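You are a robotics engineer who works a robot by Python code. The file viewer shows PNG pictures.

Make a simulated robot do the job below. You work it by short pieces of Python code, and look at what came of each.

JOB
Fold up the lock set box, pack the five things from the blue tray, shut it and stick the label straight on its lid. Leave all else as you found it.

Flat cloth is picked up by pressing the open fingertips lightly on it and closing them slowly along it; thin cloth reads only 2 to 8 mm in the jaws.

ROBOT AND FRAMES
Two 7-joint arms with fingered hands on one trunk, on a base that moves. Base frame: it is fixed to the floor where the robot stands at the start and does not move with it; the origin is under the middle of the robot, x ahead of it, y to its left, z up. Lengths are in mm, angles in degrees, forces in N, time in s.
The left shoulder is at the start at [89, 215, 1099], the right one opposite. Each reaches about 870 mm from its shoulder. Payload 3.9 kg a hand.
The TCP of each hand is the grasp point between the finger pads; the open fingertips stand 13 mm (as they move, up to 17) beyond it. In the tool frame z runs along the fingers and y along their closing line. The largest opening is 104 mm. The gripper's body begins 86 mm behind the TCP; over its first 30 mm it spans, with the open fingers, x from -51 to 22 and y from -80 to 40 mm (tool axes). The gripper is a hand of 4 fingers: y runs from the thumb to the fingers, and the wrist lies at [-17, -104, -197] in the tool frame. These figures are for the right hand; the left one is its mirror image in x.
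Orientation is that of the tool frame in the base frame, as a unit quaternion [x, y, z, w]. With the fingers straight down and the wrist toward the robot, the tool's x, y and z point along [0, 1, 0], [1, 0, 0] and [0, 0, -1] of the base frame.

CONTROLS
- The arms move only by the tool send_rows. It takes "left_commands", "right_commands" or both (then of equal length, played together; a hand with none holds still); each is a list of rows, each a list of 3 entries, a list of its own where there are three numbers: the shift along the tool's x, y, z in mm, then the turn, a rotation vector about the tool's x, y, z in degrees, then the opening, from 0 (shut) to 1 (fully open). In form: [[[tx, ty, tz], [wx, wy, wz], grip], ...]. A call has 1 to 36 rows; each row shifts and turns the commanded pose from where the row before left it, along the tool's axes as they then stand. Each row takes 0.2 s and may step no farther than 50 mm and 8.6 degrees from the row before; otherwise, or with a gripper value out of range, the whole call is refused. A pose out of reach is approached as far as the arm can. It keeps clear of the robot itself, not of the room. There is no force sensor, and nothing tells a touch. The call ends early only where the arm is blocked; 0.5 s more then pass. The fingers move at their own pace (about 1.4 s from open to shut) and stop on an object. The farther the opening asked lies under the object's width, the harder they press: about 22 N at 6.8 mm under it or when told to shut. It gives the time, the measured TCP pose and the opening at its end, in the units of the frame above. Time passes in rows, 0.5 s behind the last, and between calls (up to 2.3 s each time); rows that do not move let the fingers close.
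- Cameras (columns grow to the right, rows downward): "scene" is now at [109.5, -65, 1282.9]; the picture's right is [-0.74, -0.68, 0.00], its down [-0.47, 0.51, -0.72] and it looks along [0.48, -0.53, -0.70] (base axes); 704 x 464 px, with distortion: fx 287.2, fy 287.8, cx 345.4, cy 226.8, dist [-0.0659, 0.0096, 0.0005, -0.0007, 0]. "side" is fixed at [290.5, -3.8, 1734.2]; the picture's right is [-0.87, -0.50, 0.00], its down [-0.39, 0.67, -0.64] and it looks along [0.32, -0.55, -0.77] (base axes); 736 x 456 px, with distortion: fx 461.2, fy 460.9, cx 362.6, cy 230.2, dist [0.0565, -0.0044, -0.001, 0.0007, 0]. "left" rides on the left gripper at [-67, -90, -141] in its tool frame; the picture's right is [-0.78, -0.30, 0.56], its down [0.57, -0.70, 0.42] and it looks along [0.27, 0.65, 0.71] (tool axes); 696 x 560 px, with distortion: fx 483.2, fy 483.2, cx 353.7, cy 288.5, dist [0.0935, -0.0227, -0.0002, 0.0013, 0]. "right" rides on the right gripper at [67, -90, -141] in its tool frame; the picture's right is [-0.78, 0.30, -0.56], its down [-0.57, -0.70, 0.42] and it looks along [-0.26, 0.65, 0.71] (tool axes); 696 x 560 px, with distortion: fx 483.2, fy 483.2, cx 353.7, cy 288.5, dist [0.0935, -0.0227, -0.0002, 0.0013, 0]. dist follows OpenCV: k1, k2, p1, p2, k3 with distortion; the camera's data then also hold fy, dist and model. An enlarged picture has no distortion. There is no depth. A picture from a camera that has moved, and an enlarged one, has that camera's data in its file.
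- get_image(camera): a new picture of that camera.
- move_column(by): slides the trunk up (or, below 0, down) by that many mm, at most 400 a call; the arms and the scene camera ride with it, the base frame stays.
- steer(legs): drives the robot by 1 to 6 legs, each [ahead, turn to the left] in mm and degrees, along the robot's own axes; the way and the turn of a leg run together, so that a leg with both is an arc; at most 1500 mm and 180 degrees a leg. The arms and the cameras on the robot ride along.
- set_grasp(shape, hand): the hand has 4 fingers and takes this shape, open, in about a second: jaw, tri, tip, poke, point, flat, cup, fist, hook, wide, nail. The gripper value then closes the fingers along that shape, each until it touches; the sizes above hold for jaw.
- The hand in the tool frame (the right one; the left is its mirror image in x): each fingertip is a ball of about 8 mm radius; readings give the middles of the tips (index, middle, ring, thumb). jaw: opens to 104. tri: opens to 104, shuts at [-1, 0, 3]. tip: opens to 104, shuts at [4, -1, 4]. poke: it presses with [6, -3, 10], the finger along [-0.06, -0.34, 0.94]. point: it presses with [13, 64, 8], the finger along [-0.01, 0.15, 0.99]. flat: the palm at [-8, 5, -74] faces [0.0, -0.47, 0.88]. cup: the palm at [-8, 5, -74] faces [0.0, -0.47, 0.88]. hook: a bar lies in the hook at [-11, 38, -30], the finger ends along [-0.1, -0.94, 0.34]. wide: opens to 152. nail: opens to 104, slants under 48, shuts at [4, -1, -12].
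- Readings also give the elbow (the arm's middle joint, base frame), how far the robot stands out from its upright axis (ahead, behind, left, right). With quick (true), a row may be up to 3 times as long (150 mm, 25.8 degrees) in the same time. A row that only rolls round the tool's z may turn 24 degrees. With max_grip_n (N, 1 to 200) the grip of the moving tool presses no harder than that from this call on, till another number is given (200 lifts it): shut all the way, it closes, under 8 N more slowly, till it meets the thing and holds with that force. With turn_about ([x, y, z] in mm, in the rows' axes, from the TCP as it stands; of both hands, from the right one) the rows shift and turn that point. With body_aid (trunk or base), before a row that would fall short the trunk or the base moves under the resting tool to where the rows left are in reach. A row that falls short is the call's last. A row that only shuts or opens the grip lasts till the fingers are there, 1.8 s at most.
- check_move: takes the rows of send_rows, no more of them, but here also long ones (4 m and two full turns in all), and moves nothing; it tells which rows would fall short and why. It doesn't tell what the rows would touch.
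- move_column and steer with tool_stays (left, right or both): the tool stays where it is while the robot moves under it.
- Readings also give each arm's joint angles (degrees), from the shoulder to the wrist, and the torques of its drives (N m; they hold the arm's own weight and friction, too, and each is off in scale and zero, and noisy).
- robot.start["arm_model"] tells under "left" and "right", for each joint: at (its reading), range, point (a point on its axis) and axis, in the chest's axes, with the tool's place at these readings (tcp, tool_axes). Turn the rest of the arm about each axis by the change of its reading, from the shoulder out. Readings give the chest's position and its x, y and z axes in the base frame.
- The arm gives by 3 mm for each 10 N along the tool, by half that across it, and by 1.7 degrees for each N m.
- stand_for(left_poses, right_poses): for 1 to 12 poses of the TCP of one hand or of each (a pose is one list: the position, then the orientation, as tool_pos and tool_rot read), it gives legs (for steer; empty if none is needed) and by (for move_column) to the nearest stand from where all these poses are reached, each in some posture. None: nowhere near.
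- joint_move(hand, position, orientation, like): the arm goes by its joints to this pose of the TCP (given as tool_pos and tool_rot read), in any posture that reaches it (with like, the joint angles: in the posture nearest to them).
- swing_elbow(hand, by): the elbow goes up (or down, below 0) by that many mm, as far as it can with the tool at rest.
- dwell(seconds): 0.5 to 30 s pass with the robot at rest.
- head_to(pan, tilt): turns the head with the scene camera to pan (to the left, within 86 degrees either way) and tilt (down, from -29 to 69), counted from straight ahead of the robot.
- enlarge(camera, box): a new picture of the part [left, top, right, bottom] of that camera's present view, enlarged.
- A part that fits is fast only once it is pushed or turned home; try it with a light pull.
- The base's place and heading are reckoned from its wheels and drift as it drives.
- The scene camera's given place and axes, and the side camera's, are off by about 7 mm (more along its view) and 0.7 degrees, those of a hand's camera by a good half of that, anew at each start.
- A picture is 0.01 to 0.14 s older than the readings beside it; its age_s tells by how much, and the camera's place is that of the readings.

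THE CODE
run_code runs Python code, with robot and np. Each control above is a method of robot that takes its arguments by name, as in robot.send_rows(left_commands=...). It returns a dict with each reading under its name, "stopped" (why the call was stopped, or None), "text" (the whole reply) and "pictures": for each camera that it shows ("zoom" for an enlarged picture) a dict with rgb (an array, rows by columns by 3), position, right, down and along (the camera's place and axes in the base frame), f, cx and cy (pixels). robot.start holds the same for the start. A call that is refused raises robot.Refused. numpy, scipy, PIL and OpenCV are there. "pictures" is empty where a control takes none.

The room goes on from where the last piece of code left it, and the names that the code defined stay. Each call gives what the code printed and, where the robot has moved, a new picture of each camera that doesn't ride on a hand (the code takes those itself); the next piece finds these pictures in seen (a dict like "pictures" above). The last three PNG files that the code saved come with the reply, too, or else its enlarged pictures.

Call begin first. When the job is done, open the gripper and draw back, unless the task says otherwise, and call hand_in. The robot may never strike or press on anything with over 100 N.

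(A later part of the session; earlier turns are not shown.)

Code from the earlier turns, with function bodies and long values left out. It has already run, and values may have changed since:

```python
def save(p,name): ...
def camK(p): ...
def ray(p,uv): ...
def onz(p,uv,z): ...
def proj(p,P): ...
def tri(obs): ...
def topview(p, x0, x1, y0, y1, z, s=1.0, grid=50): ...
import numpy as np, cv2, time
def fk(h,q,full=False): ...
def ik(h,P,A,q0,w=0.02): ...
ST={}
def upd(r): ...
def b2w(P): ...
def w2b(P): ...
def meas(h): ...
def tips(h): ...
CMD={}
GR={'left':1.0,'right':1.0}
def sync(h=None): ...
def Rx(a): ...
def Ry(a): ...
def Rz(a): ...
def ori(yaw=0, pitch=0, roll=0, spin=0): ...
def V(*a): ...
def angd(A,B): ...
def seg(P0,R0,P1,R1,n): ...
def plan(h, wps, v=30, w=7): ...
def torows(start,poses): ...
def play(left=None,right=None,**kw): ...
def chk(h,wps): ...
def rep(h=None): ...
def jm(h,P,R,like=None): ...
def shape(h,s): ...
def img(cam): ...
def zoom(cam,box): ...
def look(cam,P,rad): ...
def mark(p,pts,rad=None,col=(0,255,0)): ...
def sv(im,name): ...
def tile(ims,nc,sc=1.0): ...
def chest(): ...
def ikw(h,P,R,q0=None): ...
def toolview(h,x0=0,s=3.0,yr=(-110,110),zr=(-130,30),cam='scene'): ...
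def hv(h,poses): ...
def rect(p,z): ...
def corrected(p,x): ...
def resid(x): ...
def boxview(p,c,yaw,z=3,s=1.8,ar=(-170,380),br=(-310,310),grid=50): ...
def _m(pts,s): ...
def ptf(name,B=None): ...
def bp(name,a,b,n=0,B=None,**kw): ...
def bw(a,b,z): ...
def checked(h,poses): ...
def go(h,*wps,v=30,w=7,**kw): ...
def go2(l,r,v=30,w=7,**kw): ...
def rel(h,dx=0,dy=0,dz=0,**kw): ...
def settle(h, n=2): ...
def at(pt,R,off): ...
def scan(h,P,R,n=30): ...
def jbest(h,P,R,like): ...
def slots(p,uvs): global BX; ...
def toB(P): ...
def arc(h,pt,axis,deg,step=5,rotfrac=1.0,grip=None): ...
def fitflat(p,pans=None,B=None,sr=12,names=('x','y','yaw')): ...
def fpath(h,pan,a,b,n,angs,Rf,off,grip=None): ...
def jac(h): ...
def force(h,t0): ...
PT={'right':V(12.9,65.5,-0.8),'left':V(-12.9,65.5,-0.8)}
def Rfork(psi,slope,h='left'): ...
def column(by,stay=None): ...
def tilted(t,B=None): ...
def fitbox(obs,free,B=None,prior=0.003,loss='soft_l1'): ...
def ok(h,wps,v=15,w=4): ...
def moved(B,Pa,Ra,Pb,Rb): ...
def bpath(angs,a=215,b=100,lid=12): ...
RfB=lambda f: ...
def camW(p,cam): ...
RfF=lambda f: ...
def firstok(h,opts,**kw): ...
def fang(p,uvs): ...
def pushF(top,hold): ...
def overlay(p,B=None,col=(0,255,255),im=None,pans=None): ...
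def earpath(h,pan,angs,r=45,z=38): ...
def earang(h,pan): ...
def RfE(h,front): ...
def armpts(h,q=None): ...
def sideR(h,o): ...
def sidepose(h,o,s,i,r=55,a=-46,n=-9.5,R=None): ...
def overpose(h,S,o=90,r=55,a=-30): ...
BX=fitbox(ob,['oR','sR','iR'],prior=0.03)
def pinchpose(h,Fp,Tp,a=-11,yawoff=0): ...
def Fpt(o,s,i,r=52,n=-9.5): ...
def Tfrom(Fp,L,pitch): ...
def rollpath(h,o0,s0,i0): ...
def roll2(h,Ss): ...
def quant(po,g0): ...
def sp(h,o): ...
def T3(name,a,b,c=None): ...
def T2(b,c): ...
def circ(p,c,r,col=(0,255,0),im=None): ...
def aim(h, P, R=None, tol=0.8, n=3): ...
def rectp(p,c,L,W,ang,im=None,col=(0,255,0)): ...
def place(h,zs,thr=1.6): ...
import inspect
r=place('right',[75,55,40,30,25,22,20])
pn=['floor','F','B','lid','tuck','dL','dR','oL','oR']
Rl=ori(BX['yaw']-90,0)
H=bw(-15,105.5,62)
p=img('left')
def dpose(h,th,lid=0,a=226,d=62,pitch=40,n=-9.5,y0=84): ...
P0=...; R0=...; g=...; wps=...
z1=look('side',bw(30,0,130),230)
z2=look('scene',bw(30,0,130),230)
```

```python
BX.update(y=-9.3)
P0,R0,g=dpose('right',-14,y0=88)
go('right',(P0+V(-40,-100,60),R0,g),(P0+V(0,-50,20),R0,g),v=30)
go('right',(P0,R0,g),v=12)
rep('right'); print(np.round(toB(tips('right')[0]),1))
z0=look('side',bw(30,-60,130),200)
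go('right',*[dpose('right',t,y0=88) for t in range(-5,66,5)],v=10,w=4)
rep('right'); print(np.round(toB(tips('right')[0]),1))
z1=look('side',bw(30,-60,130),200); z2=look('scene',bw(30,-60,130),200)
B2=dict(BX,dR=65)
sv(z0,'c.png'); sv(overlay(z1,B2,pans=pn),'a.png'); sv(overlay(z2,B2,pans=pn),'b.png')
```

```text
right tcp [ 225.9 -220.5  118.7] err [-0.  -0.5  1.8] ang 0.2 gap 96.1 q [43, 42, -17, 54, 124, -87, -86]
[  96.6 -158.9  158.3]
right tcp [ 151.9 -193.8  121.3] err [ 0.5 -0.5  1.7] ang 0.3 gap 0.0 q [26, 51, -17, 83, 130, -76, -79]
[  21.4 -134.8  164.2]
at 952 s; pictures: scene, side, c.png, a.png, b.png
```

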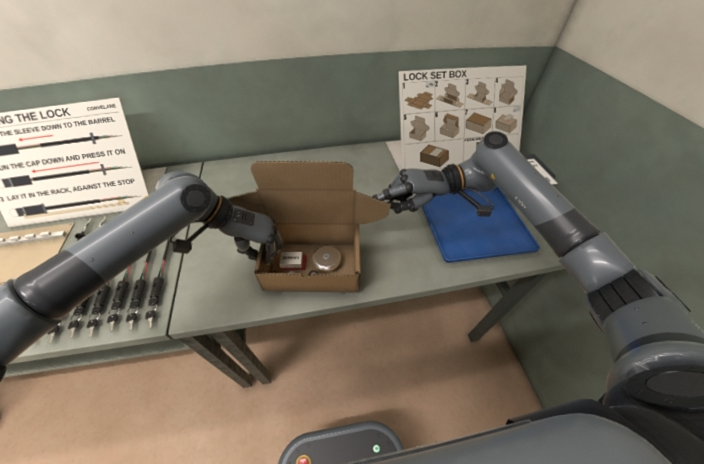

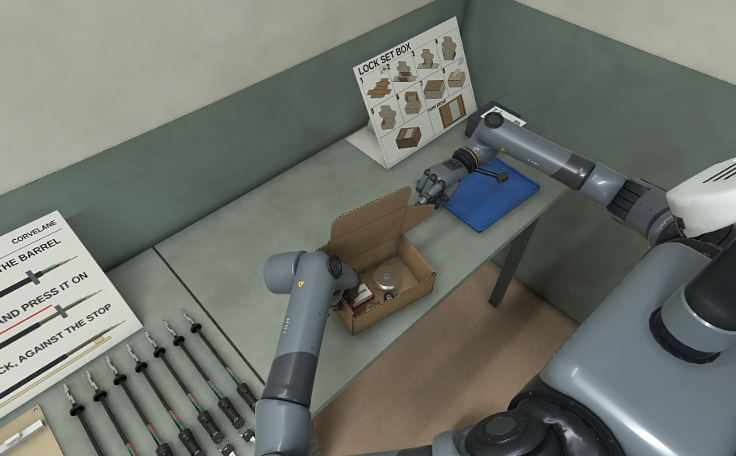

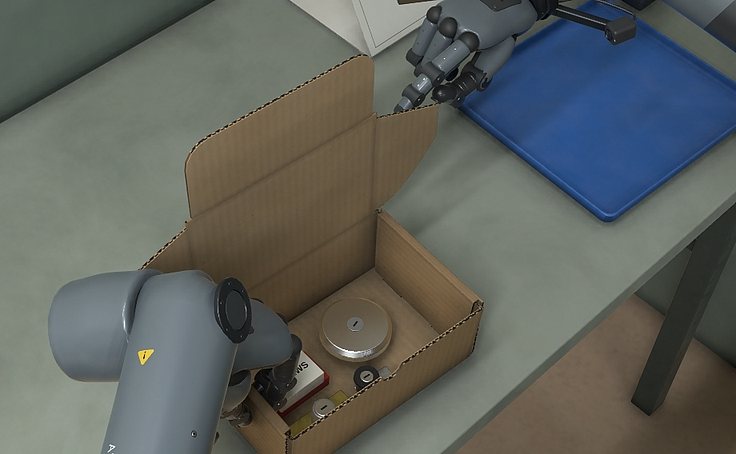

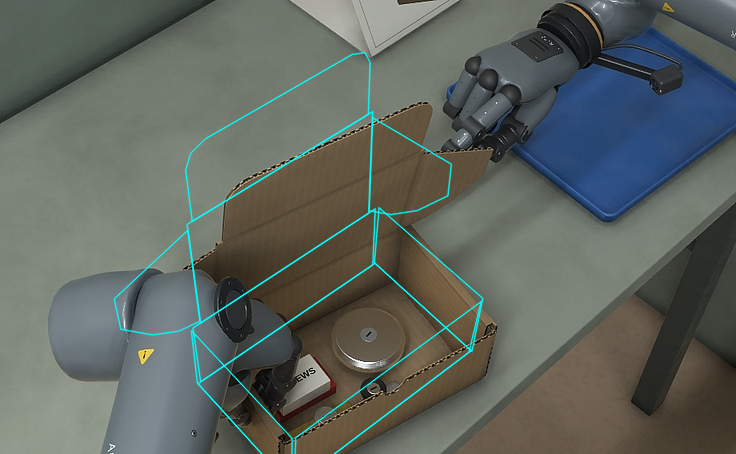

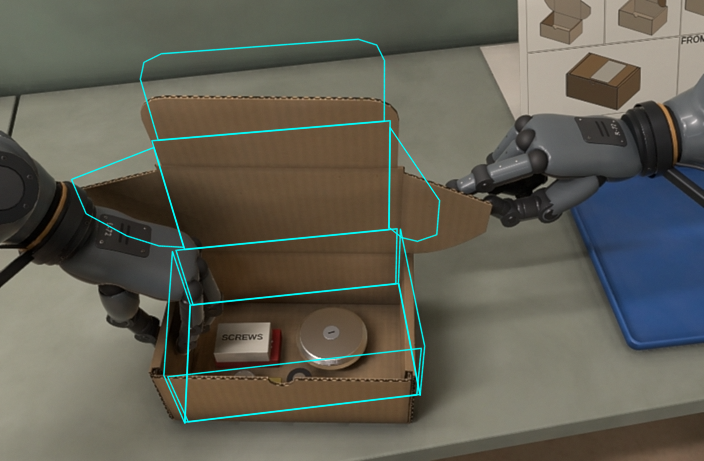

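```python
go('right',*[dpose('right',t,y0=88) for t in range(55,-6,-10)],v=12,w=4)
rel('right',-10,-70,30,v=20)
go('left',(None,None,0.35),max_grip_n=200)
rep('left')
z1=look('side',bw(30,0,130),230); z2=look('scene',bw(30,0,130),230)
sv(z1,'a.png'); sv(z2,'b.png')
import dis
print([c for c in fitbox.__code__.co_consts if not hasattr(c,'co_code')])
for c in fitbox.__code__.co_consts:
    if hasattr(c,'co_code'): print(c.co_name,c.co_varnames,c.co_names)
```

```text
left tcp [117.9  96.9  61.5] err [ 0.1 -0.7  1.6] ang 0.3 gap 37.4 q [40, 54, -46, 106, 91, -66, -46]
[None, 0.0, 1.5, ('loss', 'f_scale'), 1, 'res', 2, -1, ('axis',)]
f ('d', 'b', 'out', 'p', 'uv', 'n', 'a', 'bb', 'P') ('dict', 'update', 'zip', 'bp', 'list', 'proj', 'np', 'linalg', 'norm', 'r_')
at 957 s; pictures: scene, side, a.png, b.png
```

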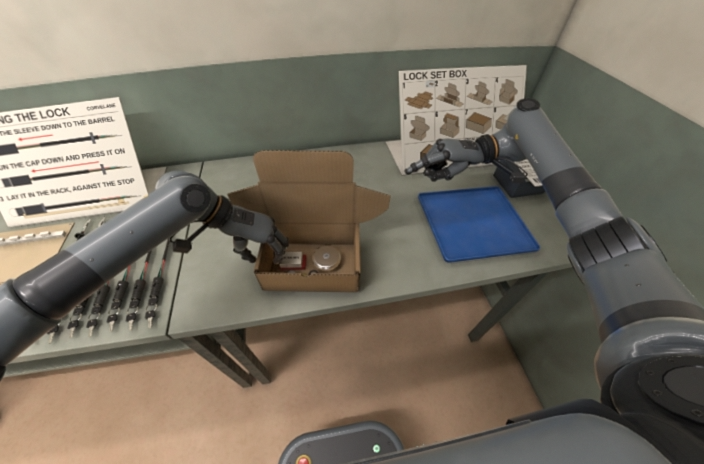

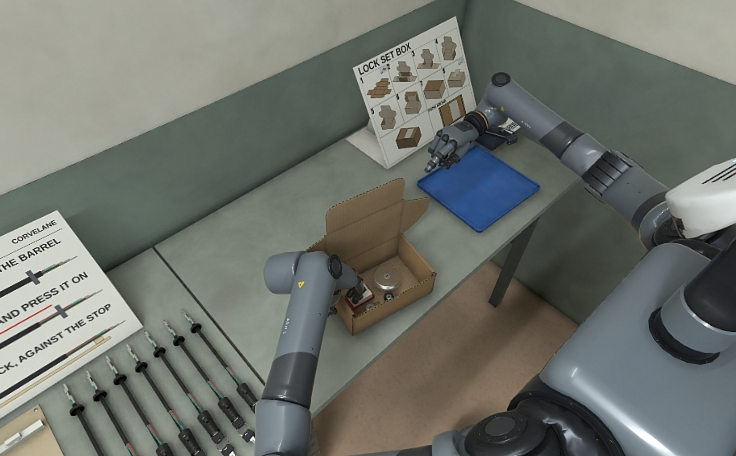

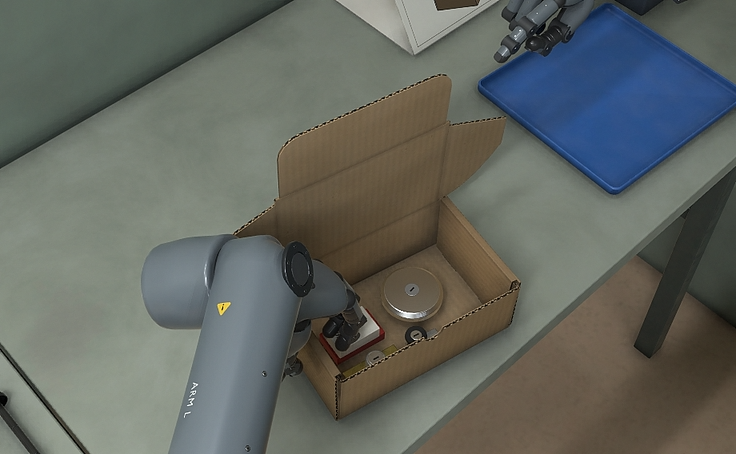

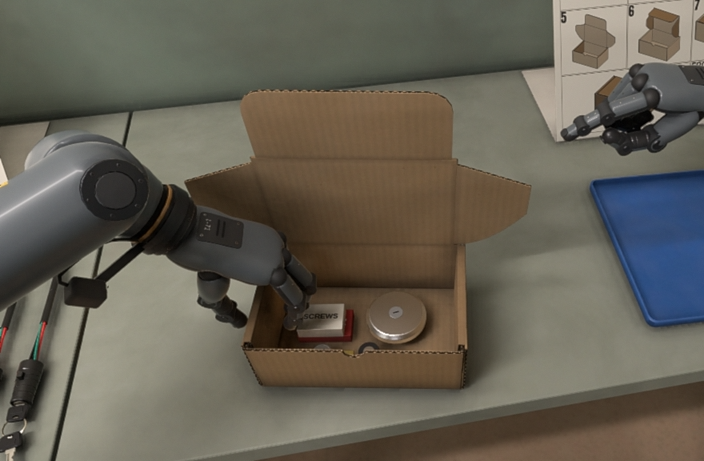

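```python
obs=[(z1,(337,419),'floor',-67,109),(z1,(511,325),'floor',-67,-109),(z1,(520,284),'F',-150,-106),(z1,(336,379),'F',-150,106),
(z1,(448,121),'lid',280,-98),(z1,(277,197),'lid',280,98),(z1,(504,118),'dR',247,-172),(z1,(501,146),'dR',207,-172),(z1,(442,197),'B',150,-101),
(z2,(261,387),'floor',-67,109),(z2,(463,388),'floor',-67,-109),(z2,(457,159),'lid',280,-98),(z2,(250,157),'lid',280,98),(z2,(531,185),'dR',247,-172),(z2,(526,216),'dR',207,-172),(z2,(186,181),'dL',247,172),(z2,(467,351),'F',-150,-106),(z2,(244,347),'F',-150,106),(z2,(430,92),'tuck',358,-73),(z2,(265,91),'tuck',358,73)]
r=fitbox(obs,['x','y','yaw','lid','dR','dL','tuck','B','F'],BX)
print(r)
print({k:v for k,v in ST.items() if 'elbow' in k} if isinstance(ST,dict) else ST)
print(np.round(armpts('right')) if True else '')
```

```text
Traceback (most recent call last):
  File "code125", line 4, in <module>
    r=fitbox(obs,['x','y','yaw','lid','dR','dL','tuck','B','F'],BX)
  File "code39", line 9, in fitbox
    s=least_squares(f,np.zeros(len(x0)),loss=loss,f_scale=1.5); B.update({k:round(float(v),1) for k,v in zip(free,x0+s.x)})
  File "code39", line 6, in f
    for p,uv,(n,a,bb) in obs:
        ^^^^^^^^^^^^^
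ValueError: too many values to unpack (expected 3)
at 957 s; pictures: none, as the robot has not moved
```

```python
def O(p,l): return [(p,(u,v),(n,a,b)) for (u,v,n,a,b) in l]
obs=[(o[0],o[1],o[2:]) for o in obs]
r=fitbox(obs,['x','y','yaw','lid','dR','dL','tuck','B','F'],dict(BX))
print(r)
print(type(ST), list(ST.keys()) if isinstance(ST,dict) else '')
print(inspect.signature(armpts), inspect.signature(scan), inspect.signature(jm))
```

```text
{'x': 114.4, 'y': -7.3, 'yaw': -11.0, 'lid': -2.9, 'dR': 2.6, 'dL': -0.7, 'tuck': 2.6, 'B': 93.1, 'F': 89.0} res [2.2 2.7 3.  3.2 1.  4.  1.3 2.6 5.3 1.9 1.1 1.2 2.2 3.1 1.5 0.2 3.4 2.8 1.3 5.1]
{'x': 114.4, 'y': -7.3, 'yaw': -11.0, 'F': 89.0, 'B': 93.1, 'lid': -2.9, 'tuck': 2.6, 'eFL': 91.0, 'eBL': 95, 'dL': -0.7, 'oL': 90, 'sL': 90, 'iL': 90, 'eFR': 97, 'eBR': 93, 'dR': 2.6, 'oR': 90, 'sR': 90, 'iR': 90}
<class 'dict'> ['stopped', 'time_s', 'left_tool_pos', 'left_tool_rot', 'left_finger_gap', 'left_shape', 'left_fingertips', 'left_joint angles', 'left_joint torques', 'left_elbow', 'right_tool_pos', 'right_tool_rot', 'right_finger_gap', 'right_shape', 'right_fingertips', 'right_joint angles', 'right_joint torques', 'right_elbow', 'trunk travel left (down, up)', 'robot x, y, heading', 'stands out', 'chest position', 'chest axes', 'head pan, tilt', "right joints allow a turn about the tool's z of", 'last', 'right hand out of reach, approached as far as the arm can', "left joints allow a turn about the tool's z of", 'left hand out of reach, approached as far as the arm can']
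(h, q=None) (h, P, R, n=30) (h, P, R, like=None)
at 957 s; pictures: none, as the robot has not moved
```

```python
BX.update(x=114.4,y=-7.3,yaw=-11.0,B=91,lid=-0.5,dR=2,dL=0,tuck=1.5)
print(np.round(armpts('right')))
rel('left',-5,0,70,v=20)
go('left',(V(70,150,230),ori(-65,5),None),v=30)
shape('left','jaw')
Rl=ori(BX['yaw'],0)
H=bp('tuck',318,-45,0); print(H)
for Rr in [ori(BX['yaw'],0),ori(BX['yaw'],10),ori(BX['yaw'],0,-20),ori(BX['yaw'],0,-40)]:
    print(ok('left',[(V(90,100,330),ori(-45,10),0.5),(H-Rr[:,2]*70,Rr,0.5),(H,Rr,0.5)],v=30,w=7))
rep('left'); print(np.round(armpts('left')))
```

```text
Traceback (most recent call last):
  File "code127", line 2, in <module>
    print(np.round(armpts('right')))
          ~~~~~~~~^^^^^^^^^^^^^^^^^
TypeError: loop of ufunc does not support argument 0 of type dict which has no callable rint method
at 957 s; pictures: none, as the robot has not moved
```

```python
def ap(h): print(h,{k:np.round(v).tolist() for k,v in armpts(h).items()})
ap('right')
rel('left',-5,0,70,v=20)
go('left',(V(70,150,230),ori(-65,5),None),v=30)
shape('left','jaw')
Rl=ori(BX['yaw'],0)
H=bp('tuck',318,-45,0); print(H)
for Rr in [ori(BX['yaw'],0),ori(BX['yaw'],10),ori(BX['yaw'],0,-20),ori(BX['yaw'],0,-40)]:
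    print(ok('left',[(V(90,100,330),ori(-45,10),0.5),(H-Rr[:,2]*70,Rr,0.5),(H,Rr,0.5)],v=30,w=7))
rep('left'); ap('left')
```

```text
right {'w6': [208.0, -498.0, 234.0], 'w5': [205.0, -484.0, 294.0], 'elbow': [-130.0, -415.0, 282.0], 'cam': [128.0, -445.0, 201.0]}
[167.7 -63.5 252.5]
True
True
True
True
left tcp [ 69.9 150.3 232.3] err [-0.1  0.3  2.3] ang 0.2 gap 94.1 q [29, 82, -20, 134, 99, -58, -11]
left {'w6': [34.0, 267.0, 421.0], 'w5': [-17.0, 234.0, 429.0], 'elbow': [-231.0, 495.0, 376.0], 'cam': [-34.0, 214.0, 367.0]}
at 961 s; pictures: scene, side
```

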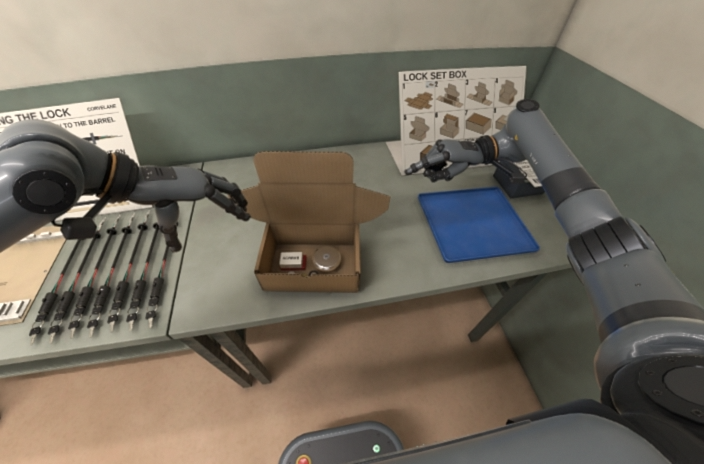

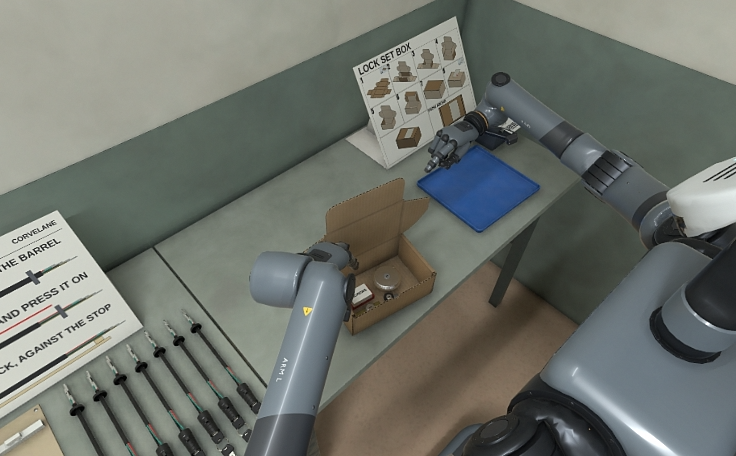

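```python
Rr=ori(BX['yaw'],0,-20)
H=bp('tuck',318,-55,0)
go('left',(V(90,100,330),ori(-45,10),0.5),(H-Rr[:,2]*75,Rr,0.5),v=30)
aim('left',H-Rr[:,2]*65,Rr)
c=CMD['left'][0].copy()
go('left',(c+Rr[:,2]*65,Rr,None),v=12)
rep('left'); print(np.round([toB(t) for t in tips('left')],1))
p=img('left'); sv(overlay(p,BX,pans=pn),'a.png')
p=img('right'); sv(overlay(p,BX,pans=pn),'b.png')
```

```text
aim [-0.8  0.5 -0.6]
left tcp [166.6 -73.7 251.6] err [ 0.7 -0.8  2.2] ang 0.2 gap 52.1 q [65, 42, -56, 114, 50, -73, 78]
[[ 96.5 -65.4 251.3]
 [ 97.8 -46.2 244. ]
 [ 97.9 -24.6 240.2]
 [ 29.2 -56.7 248.6]]
at 969 s; pictures: scene, side, a.png, b.png
```

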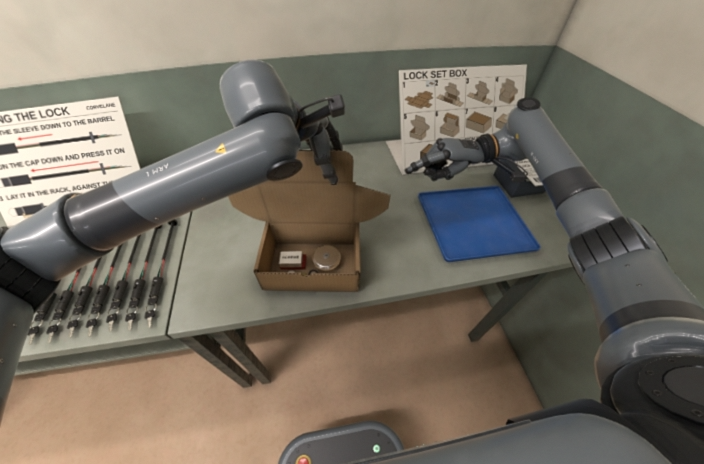

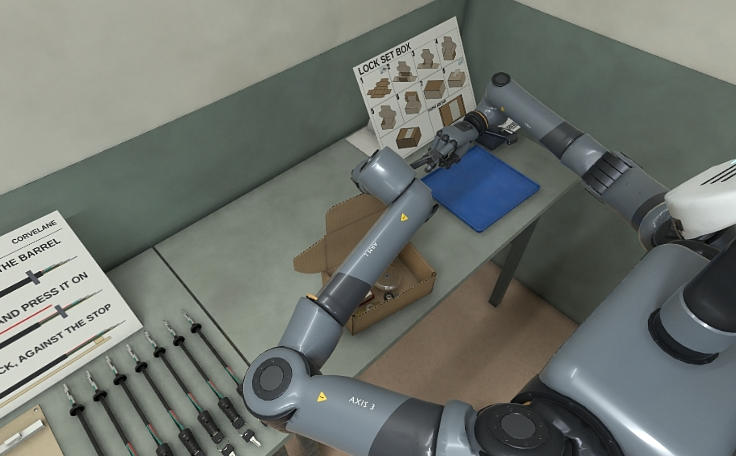

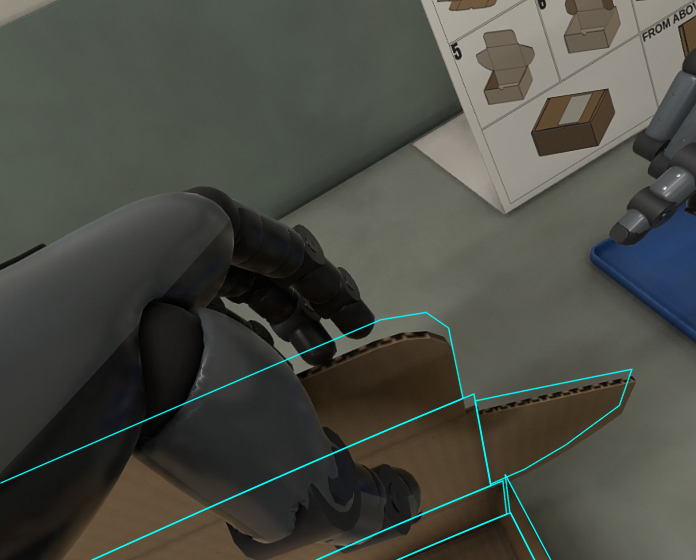

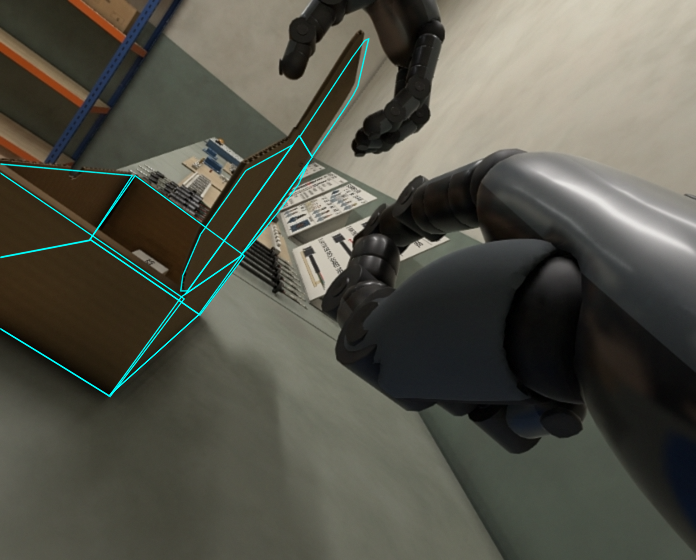

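```python
go('left',(None,None,0),max_grip_n=200)
rep('left'); print(np.round([toB(t) for t in tips('left')],1))
z2=look('scene',bw(30,-60,150),200); sv(overlay(z2,BX,pans=pn),'c.png')
BX.update(lid=0)
kw=dict(y0=92,pitch=45,d=63)
P0,R0,g=dpose('right',-14,**kw)
print(ok('right',[(P0+V(0,-40,15),R0,g),(P0,R0,g)]+[dpose('right',t,**kw) for t in range(0,131,10)],v=30,w=7))
go('right',(P0+V(0,-40,15),R0,g),v=25)
go('right',(P0,R0,g),*[dpose('right',t,**kw) for t in range(-5,56,5)],v=10,w=4)
rep('right'); print(np.round(toB(tips('right')[0]),1))
B2=dict(BX,dR=55)
z2=look('scene',bw(30,-60,150),200); sv(overlay(z2,B2,pans=pn),'b.png')
p=img('left'); sv(overlay(p,B2,pans=pn),'a.png')
```

```text
left tcp [166.3 -73.7 251.7] err [ 0.4 -0.8  2.3] ang 0.2 gap 1.4 q [65, 42, -56, 114, 50, -73, 78]
[[ 68.5 -63.3 251.4]
 [ 68.7 -45.9 245.7]
 [ 68.1 -26.8 240.1]
 [ 53.8 -56.4 249.5]]
True
right tcp [ 109.6 -195.6  115.5] err [1.2 1.9 2.7] ang 0.6 gap 96.1 q [10, 54, -10, 96, 135, -66, -81]
[  18.3 -141.3  159.7]
at 977 s; pictures: scene, side, c.png, b.png, a.png
```

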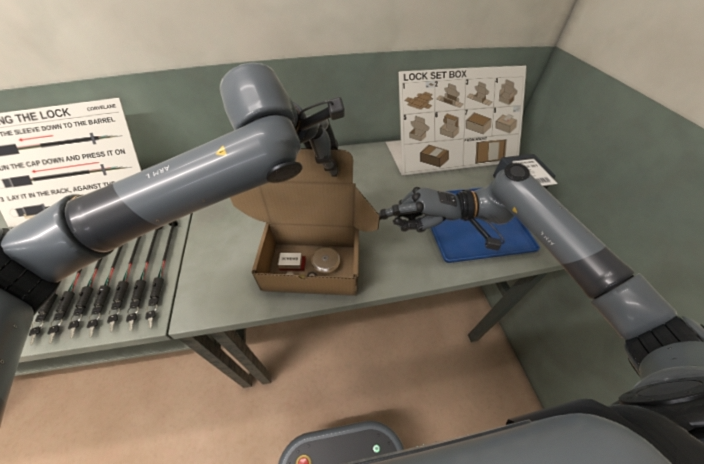

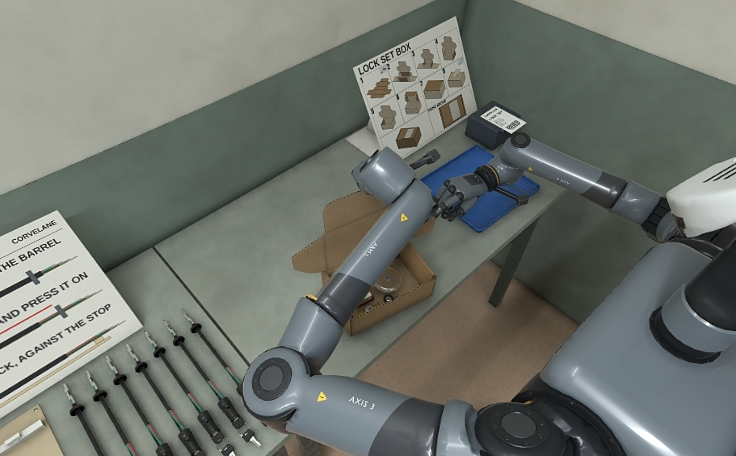

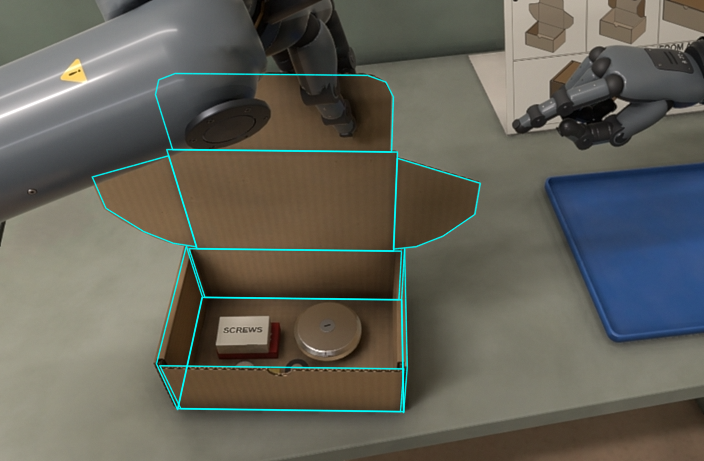

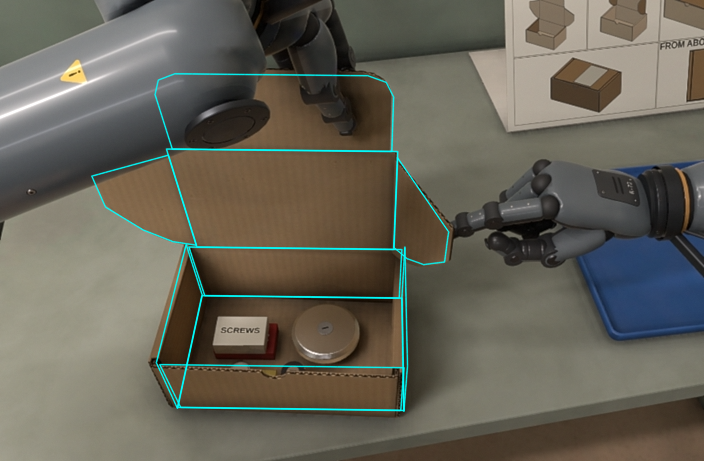

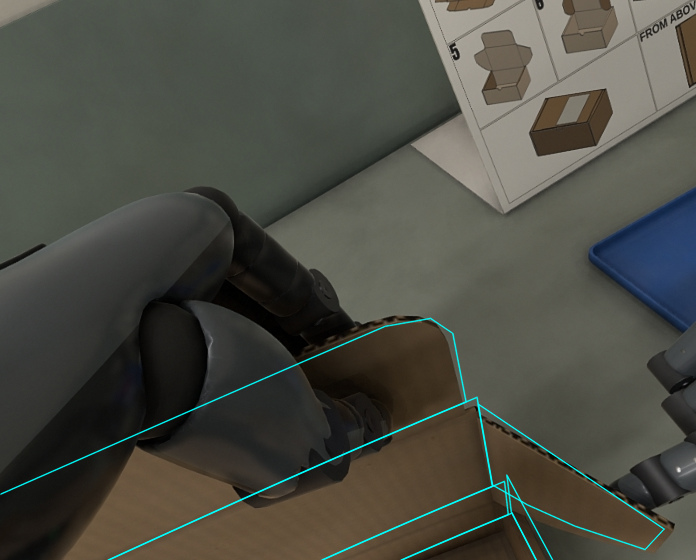

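```python
BX.update(yaw=-12.5,x=113,y=-6)
go('right',*[dpose('right',t,**kw) for t in range(60,96,5)],v=10,w=4)
rep('right'); print(np.round(toB(tips('right')[0]),1))
B2=dict(BX,dR=95)
z2=look('scene',bw(30,-60,150),200); sv(overlay(z2,B2,pans=pn),'b.png')
p=img('left'); sv(overlay(p,B2,pans=pn),'a.png')
```

```text
right tcp [  86.2 -151.6  115.3] err [2.5 1.  2.8] ang 0.4 gap 0.1 q [-3, 59, -11, 117, 130, -39, -75]
[   2.2 -101.5  159.8]
at 979 s; pictures: scene, side, b.png, a.png
```

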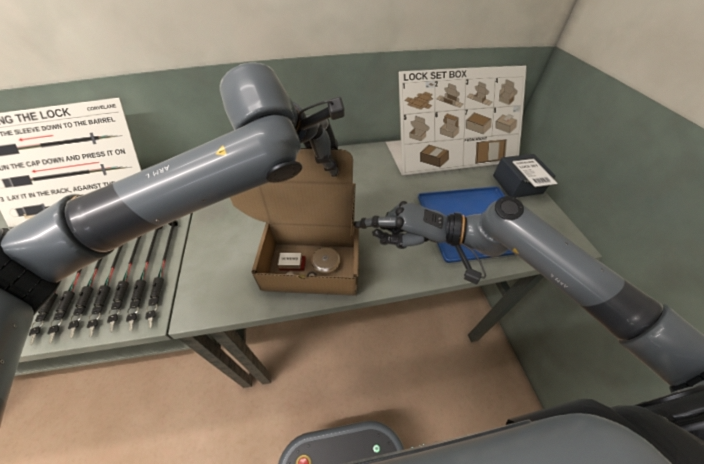

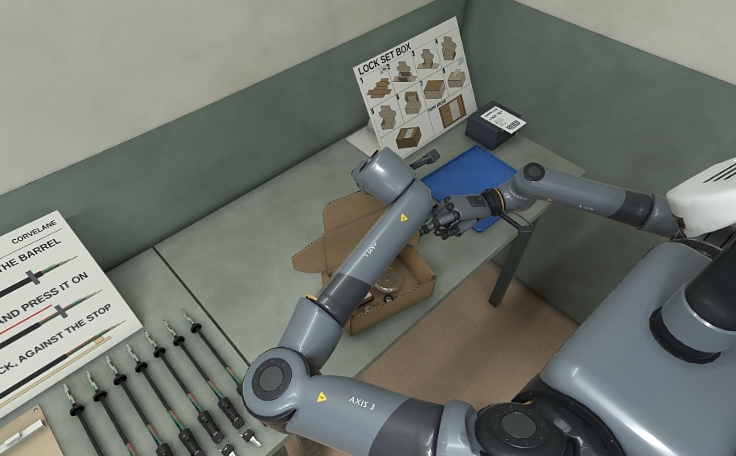

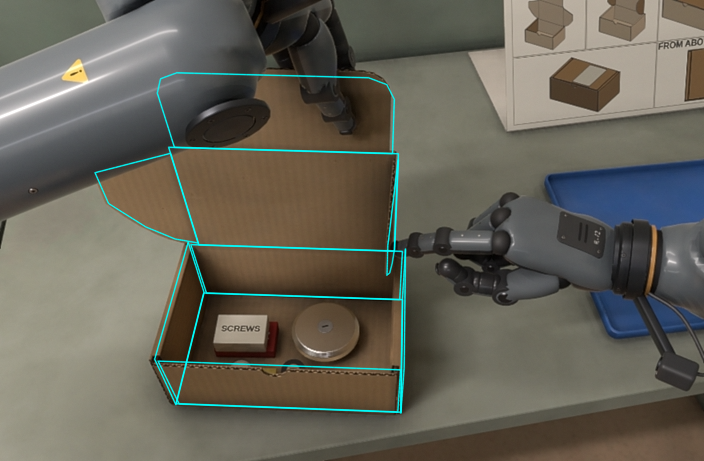

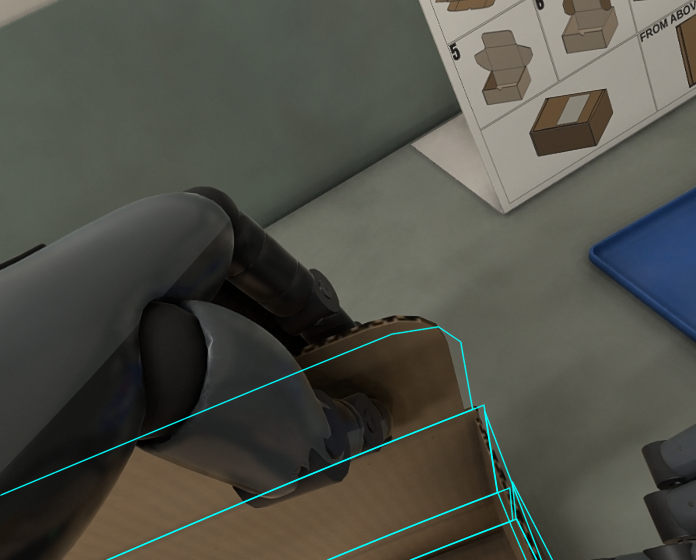

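```python
BX.update(yaw=-12,x=112,y=-4)
go('right',*[dpose('right',t,**kw) for t in [100,105,110,115,119,122]],v=10,w=4)
rep('right'); print(np.round(toB(tips('right')[0]),1))
B2=dict(BX,dR=122)
za=look('scene',bw(30,-60,150),200); sv(overlay(za,B2,pans=pn),'c.png')
go('right',*[dpose('right',t,**kw) for t in [112,100,90,80,70]],v=12,w=5)
z2=look('scene',bw(30,-60,150),130); sv(overlay(z2,dict(BX,dR=90),pans=pn),'b.png')
p=img('left'); sv(overlay(p,dict(BX,dR=90),pans=pn),'a.png')
```

```text
right tcp [  81.1 -118.1  115.1] err [ 1.2 -0.1  2.5] ang 0.3 gap 0.1 q [6, 78, -35, 134, 123, 8, -62]
[  5.8 -73.5 159.9]
at 983 s; pictures: scene, side, c.png, b.png, a.png
```

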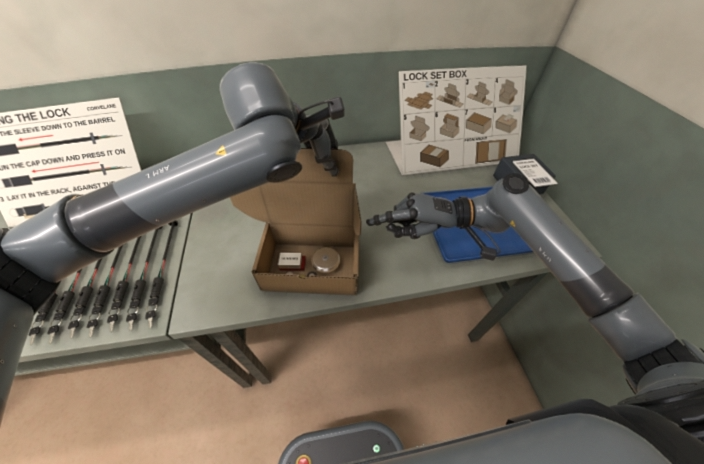

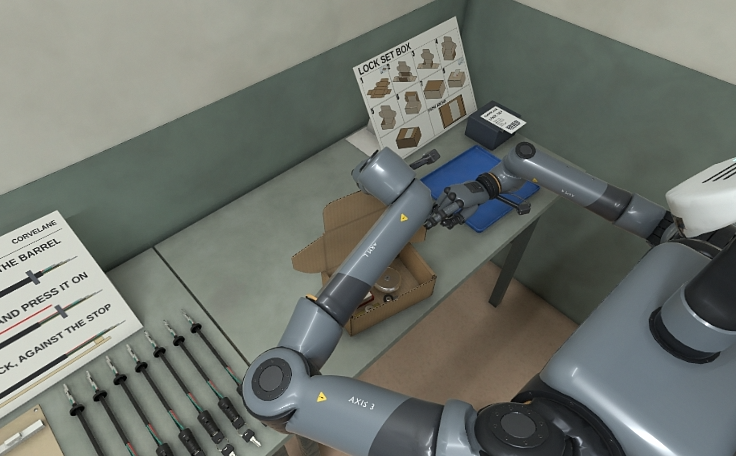

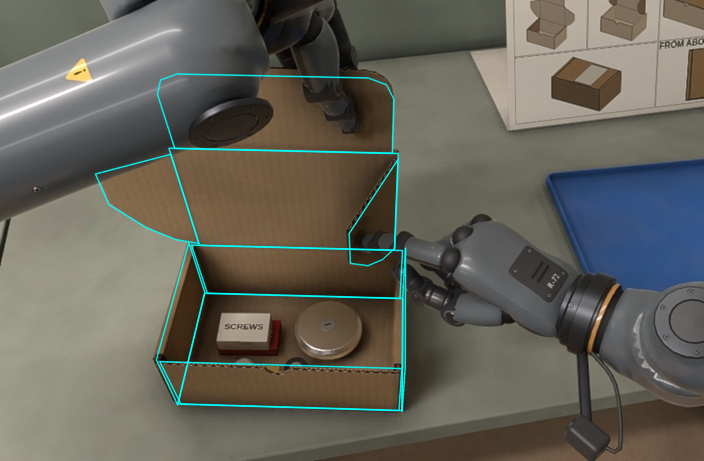

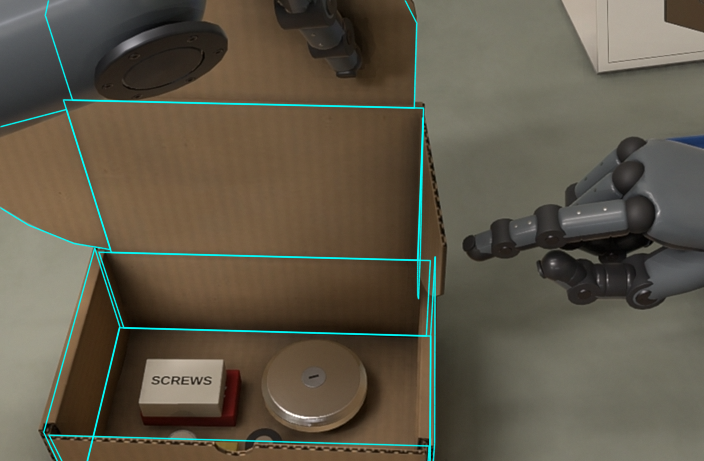

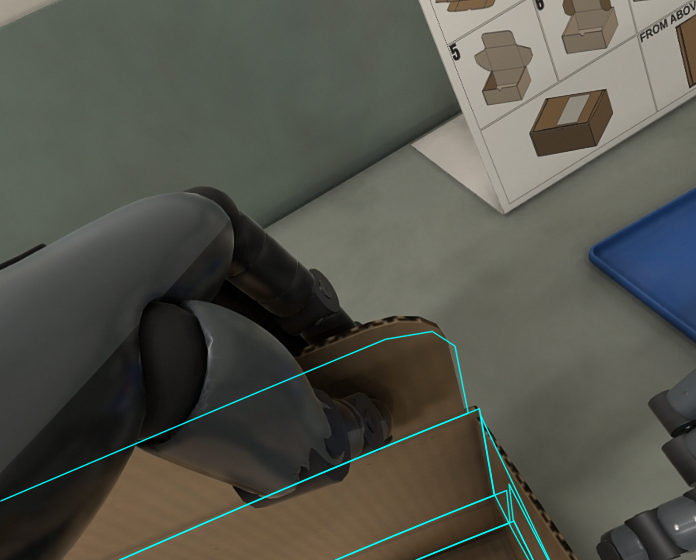

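```python
go('right',*[dpose('right',t,**kw) for t in [80,90,100,105,110,115,119,122]],v=10,w=4)
upd(robot.dwell(seconds=15))
go('right',*[dpose('right',t,**kw) for t in [112,100,90,80,70]],v=12,w=5)
z2=look('scene',bw(30,-98,150),90); sv(z2,'b.png')
im=None
for a in (80,90,100):
    im=overlay(z2,dict(BX,dR=a),pans=['dR'],im=im)
sv(im,'a.png')
```

```text
at 1003 s; pictures: scene, side, b.png, a.png
```

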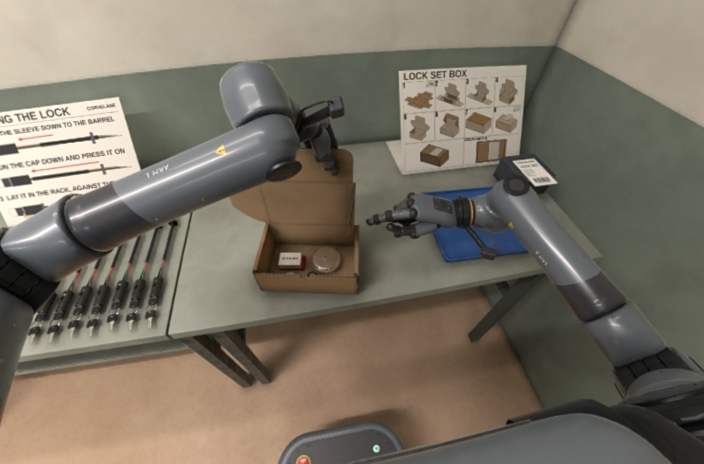

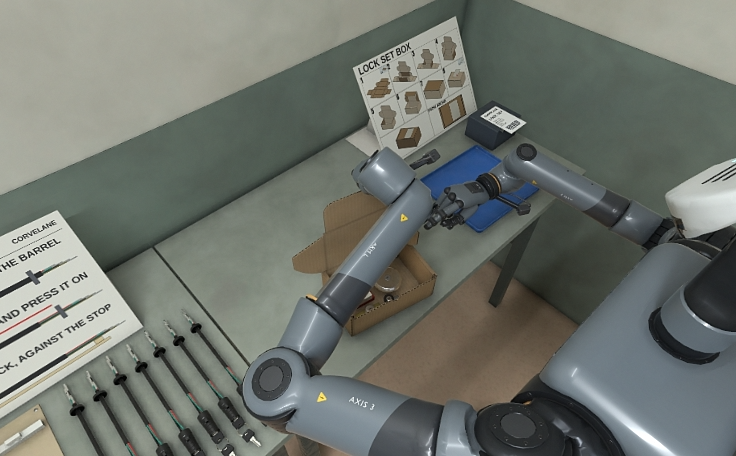

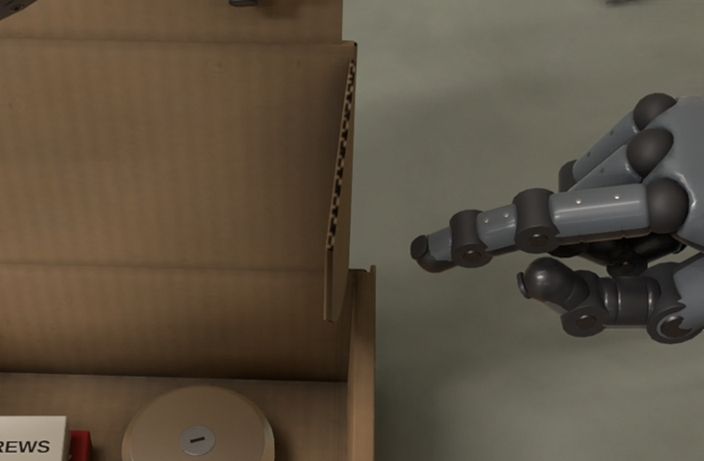

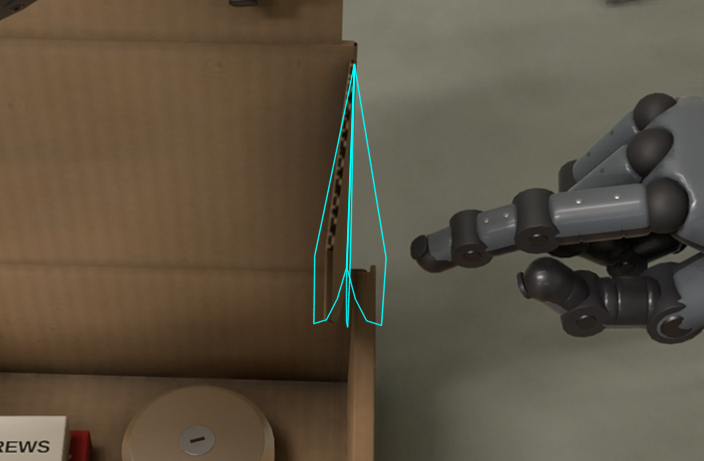

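```python
BX.update(dR=95.3)
go('right',(V(90,-300,190),ori(70,35),None),v=30)
P,R=CMD['left'][0].copy(),CMD['left'][1].copy()
c=bw(40,0,0)
wps=[(c+Rz(t)@(P-c),Rz(t)@R,None) for t in (5,10,15,20)]
print(Rz(90))
go('left',*wps,v=8,w=2.5)
rep('left')
z1=look('side',bw(30,0,130),230); z2=look('scene',bw(30,0,130),230)
sv(z1,'a.png'); sv(z2,'b.png')
```

```text
[[ 0. -1.  0.]
 [ 1.  0.  0.]
 [ 0.  0.  1.]]
left tcp [184.6 -65.1 250.8] err [-1.2 -0.9  1.4] ang 0.5 gap 0.2 q [66, 38, -58, 112, 40, -84, 97]
at 1007 s; pictures: scene, side, a.png, b.png
```

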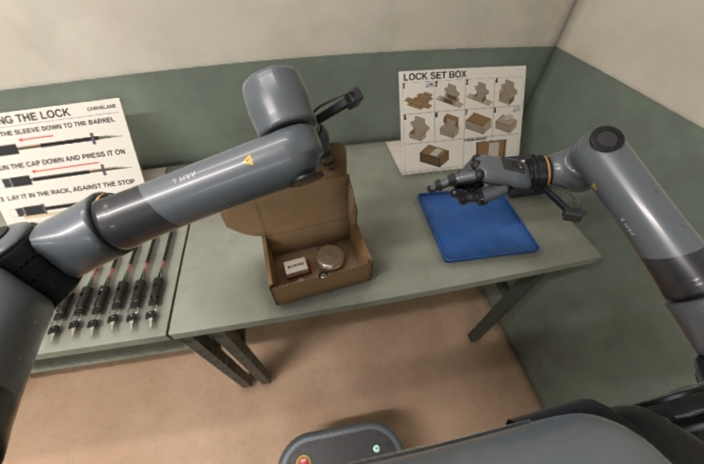

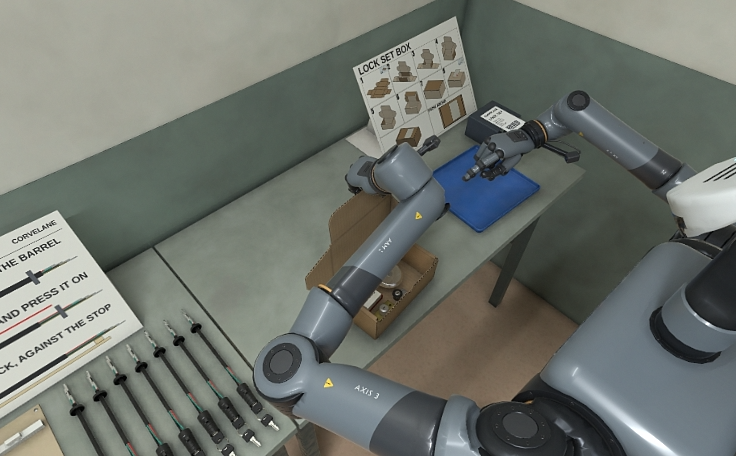

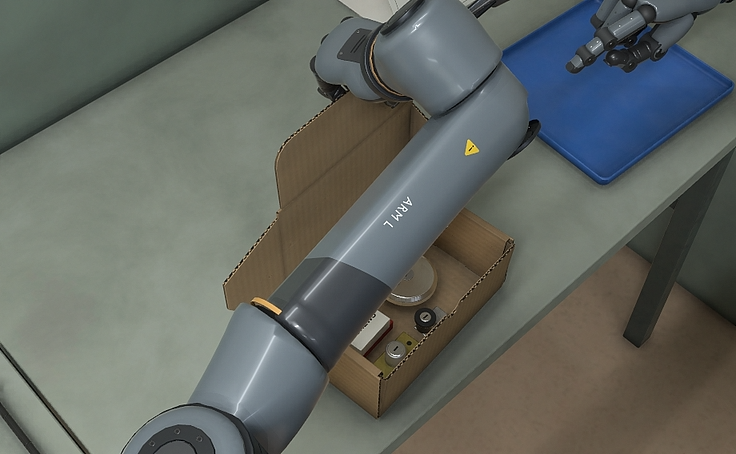

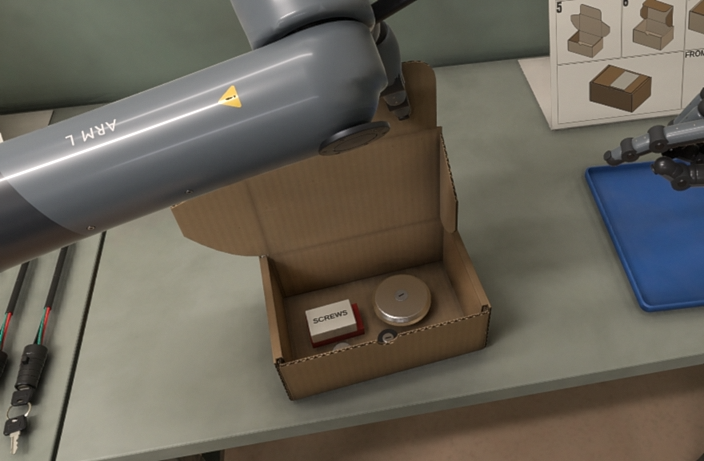

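```python
go('left',(None,None,0.5))
P,R=CMD['left'][0].copy(),CMD['left'][1].copy()
go('left',(P-R[:,2]*75,R,None),v=20)
go('left',(V(90,130,340),ori(-45,10),None),(V(70,300,220),ori(-70,35),None),v=35)
rep('left'); ap('left')
shape('left','point'); shape('right','jaw')
z1=look('side',bw(30,0,130),230); z2=look('scene',bw(30,0,130),230)
sv(z1,'a.png'); sv(z2,'b.png')
```

```text
left tcp [ 70.9 299.9 222.8] err [ 0.9 -0.1  2.8] ang 0.4 gap 50.6 q [-6, 59, 22, 111, 127, -74, -59]
left {'w6': [16.0, 492.0, 323.0], 'w5': [-9.0, 466.0, 373.0], 'elbow': [-328.0, 473.0, 250.0], 'cam': [-48.0, 422.0, 285.0]}
at 1016 s; pictures: scene, side, a.png, b.png
```

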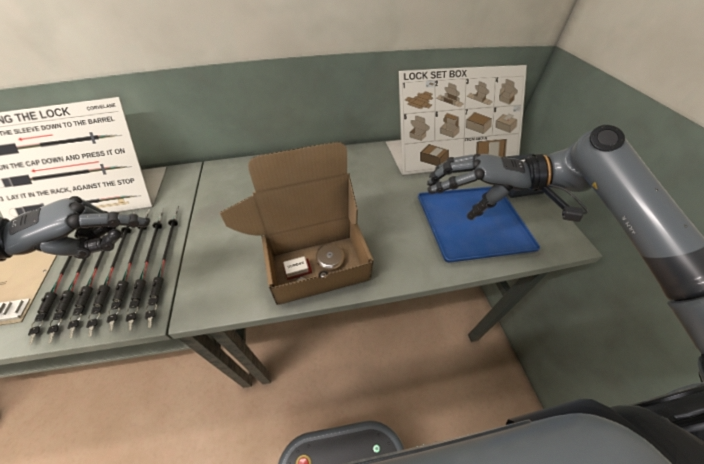

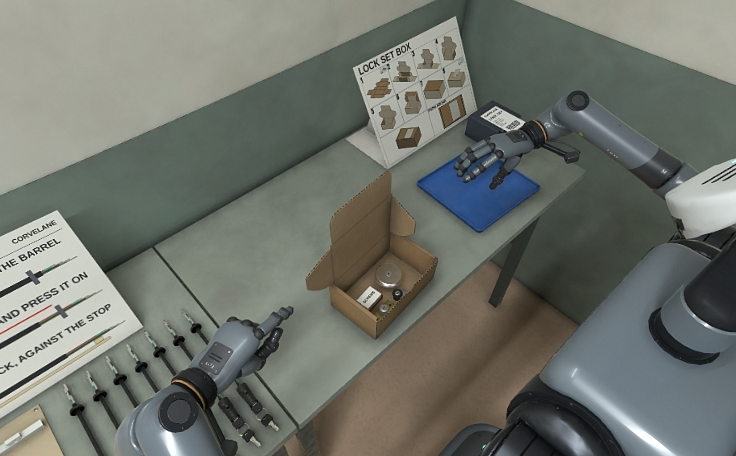

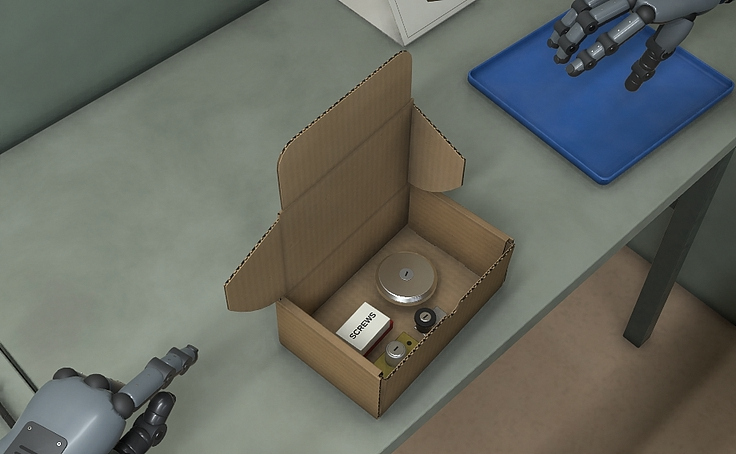

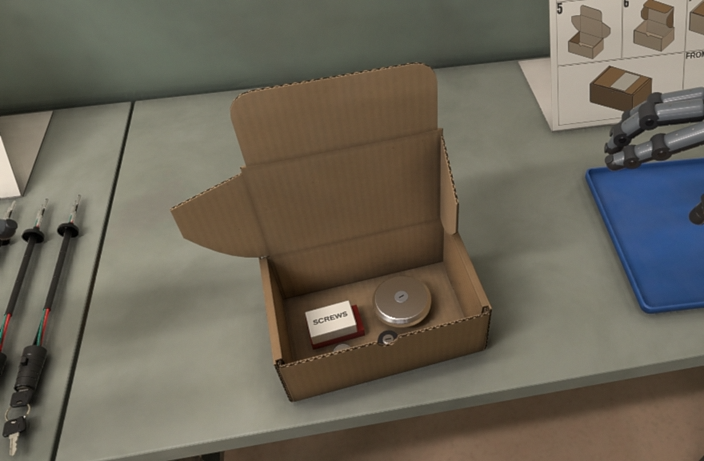

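```python
obs=O(z1,[(378,419,'floor',-67,109),(504,281,'floor',-67,-109),(279,344,'floor',67,109),(514,241,'F',-150,-106),(383,377,'F',-150,106),(412,103,'lid',280,-98),(279,212,'lid',280,98),(464,159,'dR',247,-172),(463,185,'dR',207,-172),(225,285,'dL',247,172),(228,310,'dL',207,172)])+\
O(z2,[(291,400,'floor',-67,109),(487,348,'floor',-67,-109),(490,309,'F',-150,-106),(277,365,'F',-150,106),(442,129,'lid',280,-98),(241,168,'lid',280,98),(171,209,'dL',247,172),(183,237,'dL',207,172),(458,204,'dR',247,-172),(456,233,'dR',207,-172),(415,65,'tuck',358,-73),(253,91,'tuck',358,73)])
BX.update(B=90,F=89)
BX=fitbox(obs,['x','y','yaw','lid','dR','dL','tuck'],dict(BX,yaw=6))
sv(overlay(z1,BX,pans=pn),'b.png')
Rr=ori(BX['yaw'],0,20)
H=bp('tuck',318,55,0); print(H)
wps=[(V(90,-160,330),ori(45,10),0.5),(H-Rr[:,2]*75,Rr,0.5)]
print(ok('right',wps+[(H,Rr,0.5)],v=30,w=7))
kw=dict(y0=88,pitch=45,d=63)
P0,R0,g=dpose('left',-14,**kw)
print(ok('left',[(P0+V(-20,70,40),R0,g),(P0+V(0,40,15),R0,g),(P0,R0,g)]+[dpose('left',t,**kw) for t in range(0,131,10)],v=30,w=7))
```

```text
{'x': 107.3, 'y': -19.5, 'yaw': 6.8, 'lid': -0.4, 'dR': 95.5, 'dL': 0.1, 'tuck': -1.8} res [0.7 3.9 2.1 3.4 0.3 5.  1.8 0.9 3.2 1.2 0.4 2.7 1.9 1.5 3.5 1.1 1.3 0.9 2.  1.2 1.7 2.2 3.2]
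[169.7  43.3 252.5]
True
True
at 1016 s; pictures: scene, side, b.png
```

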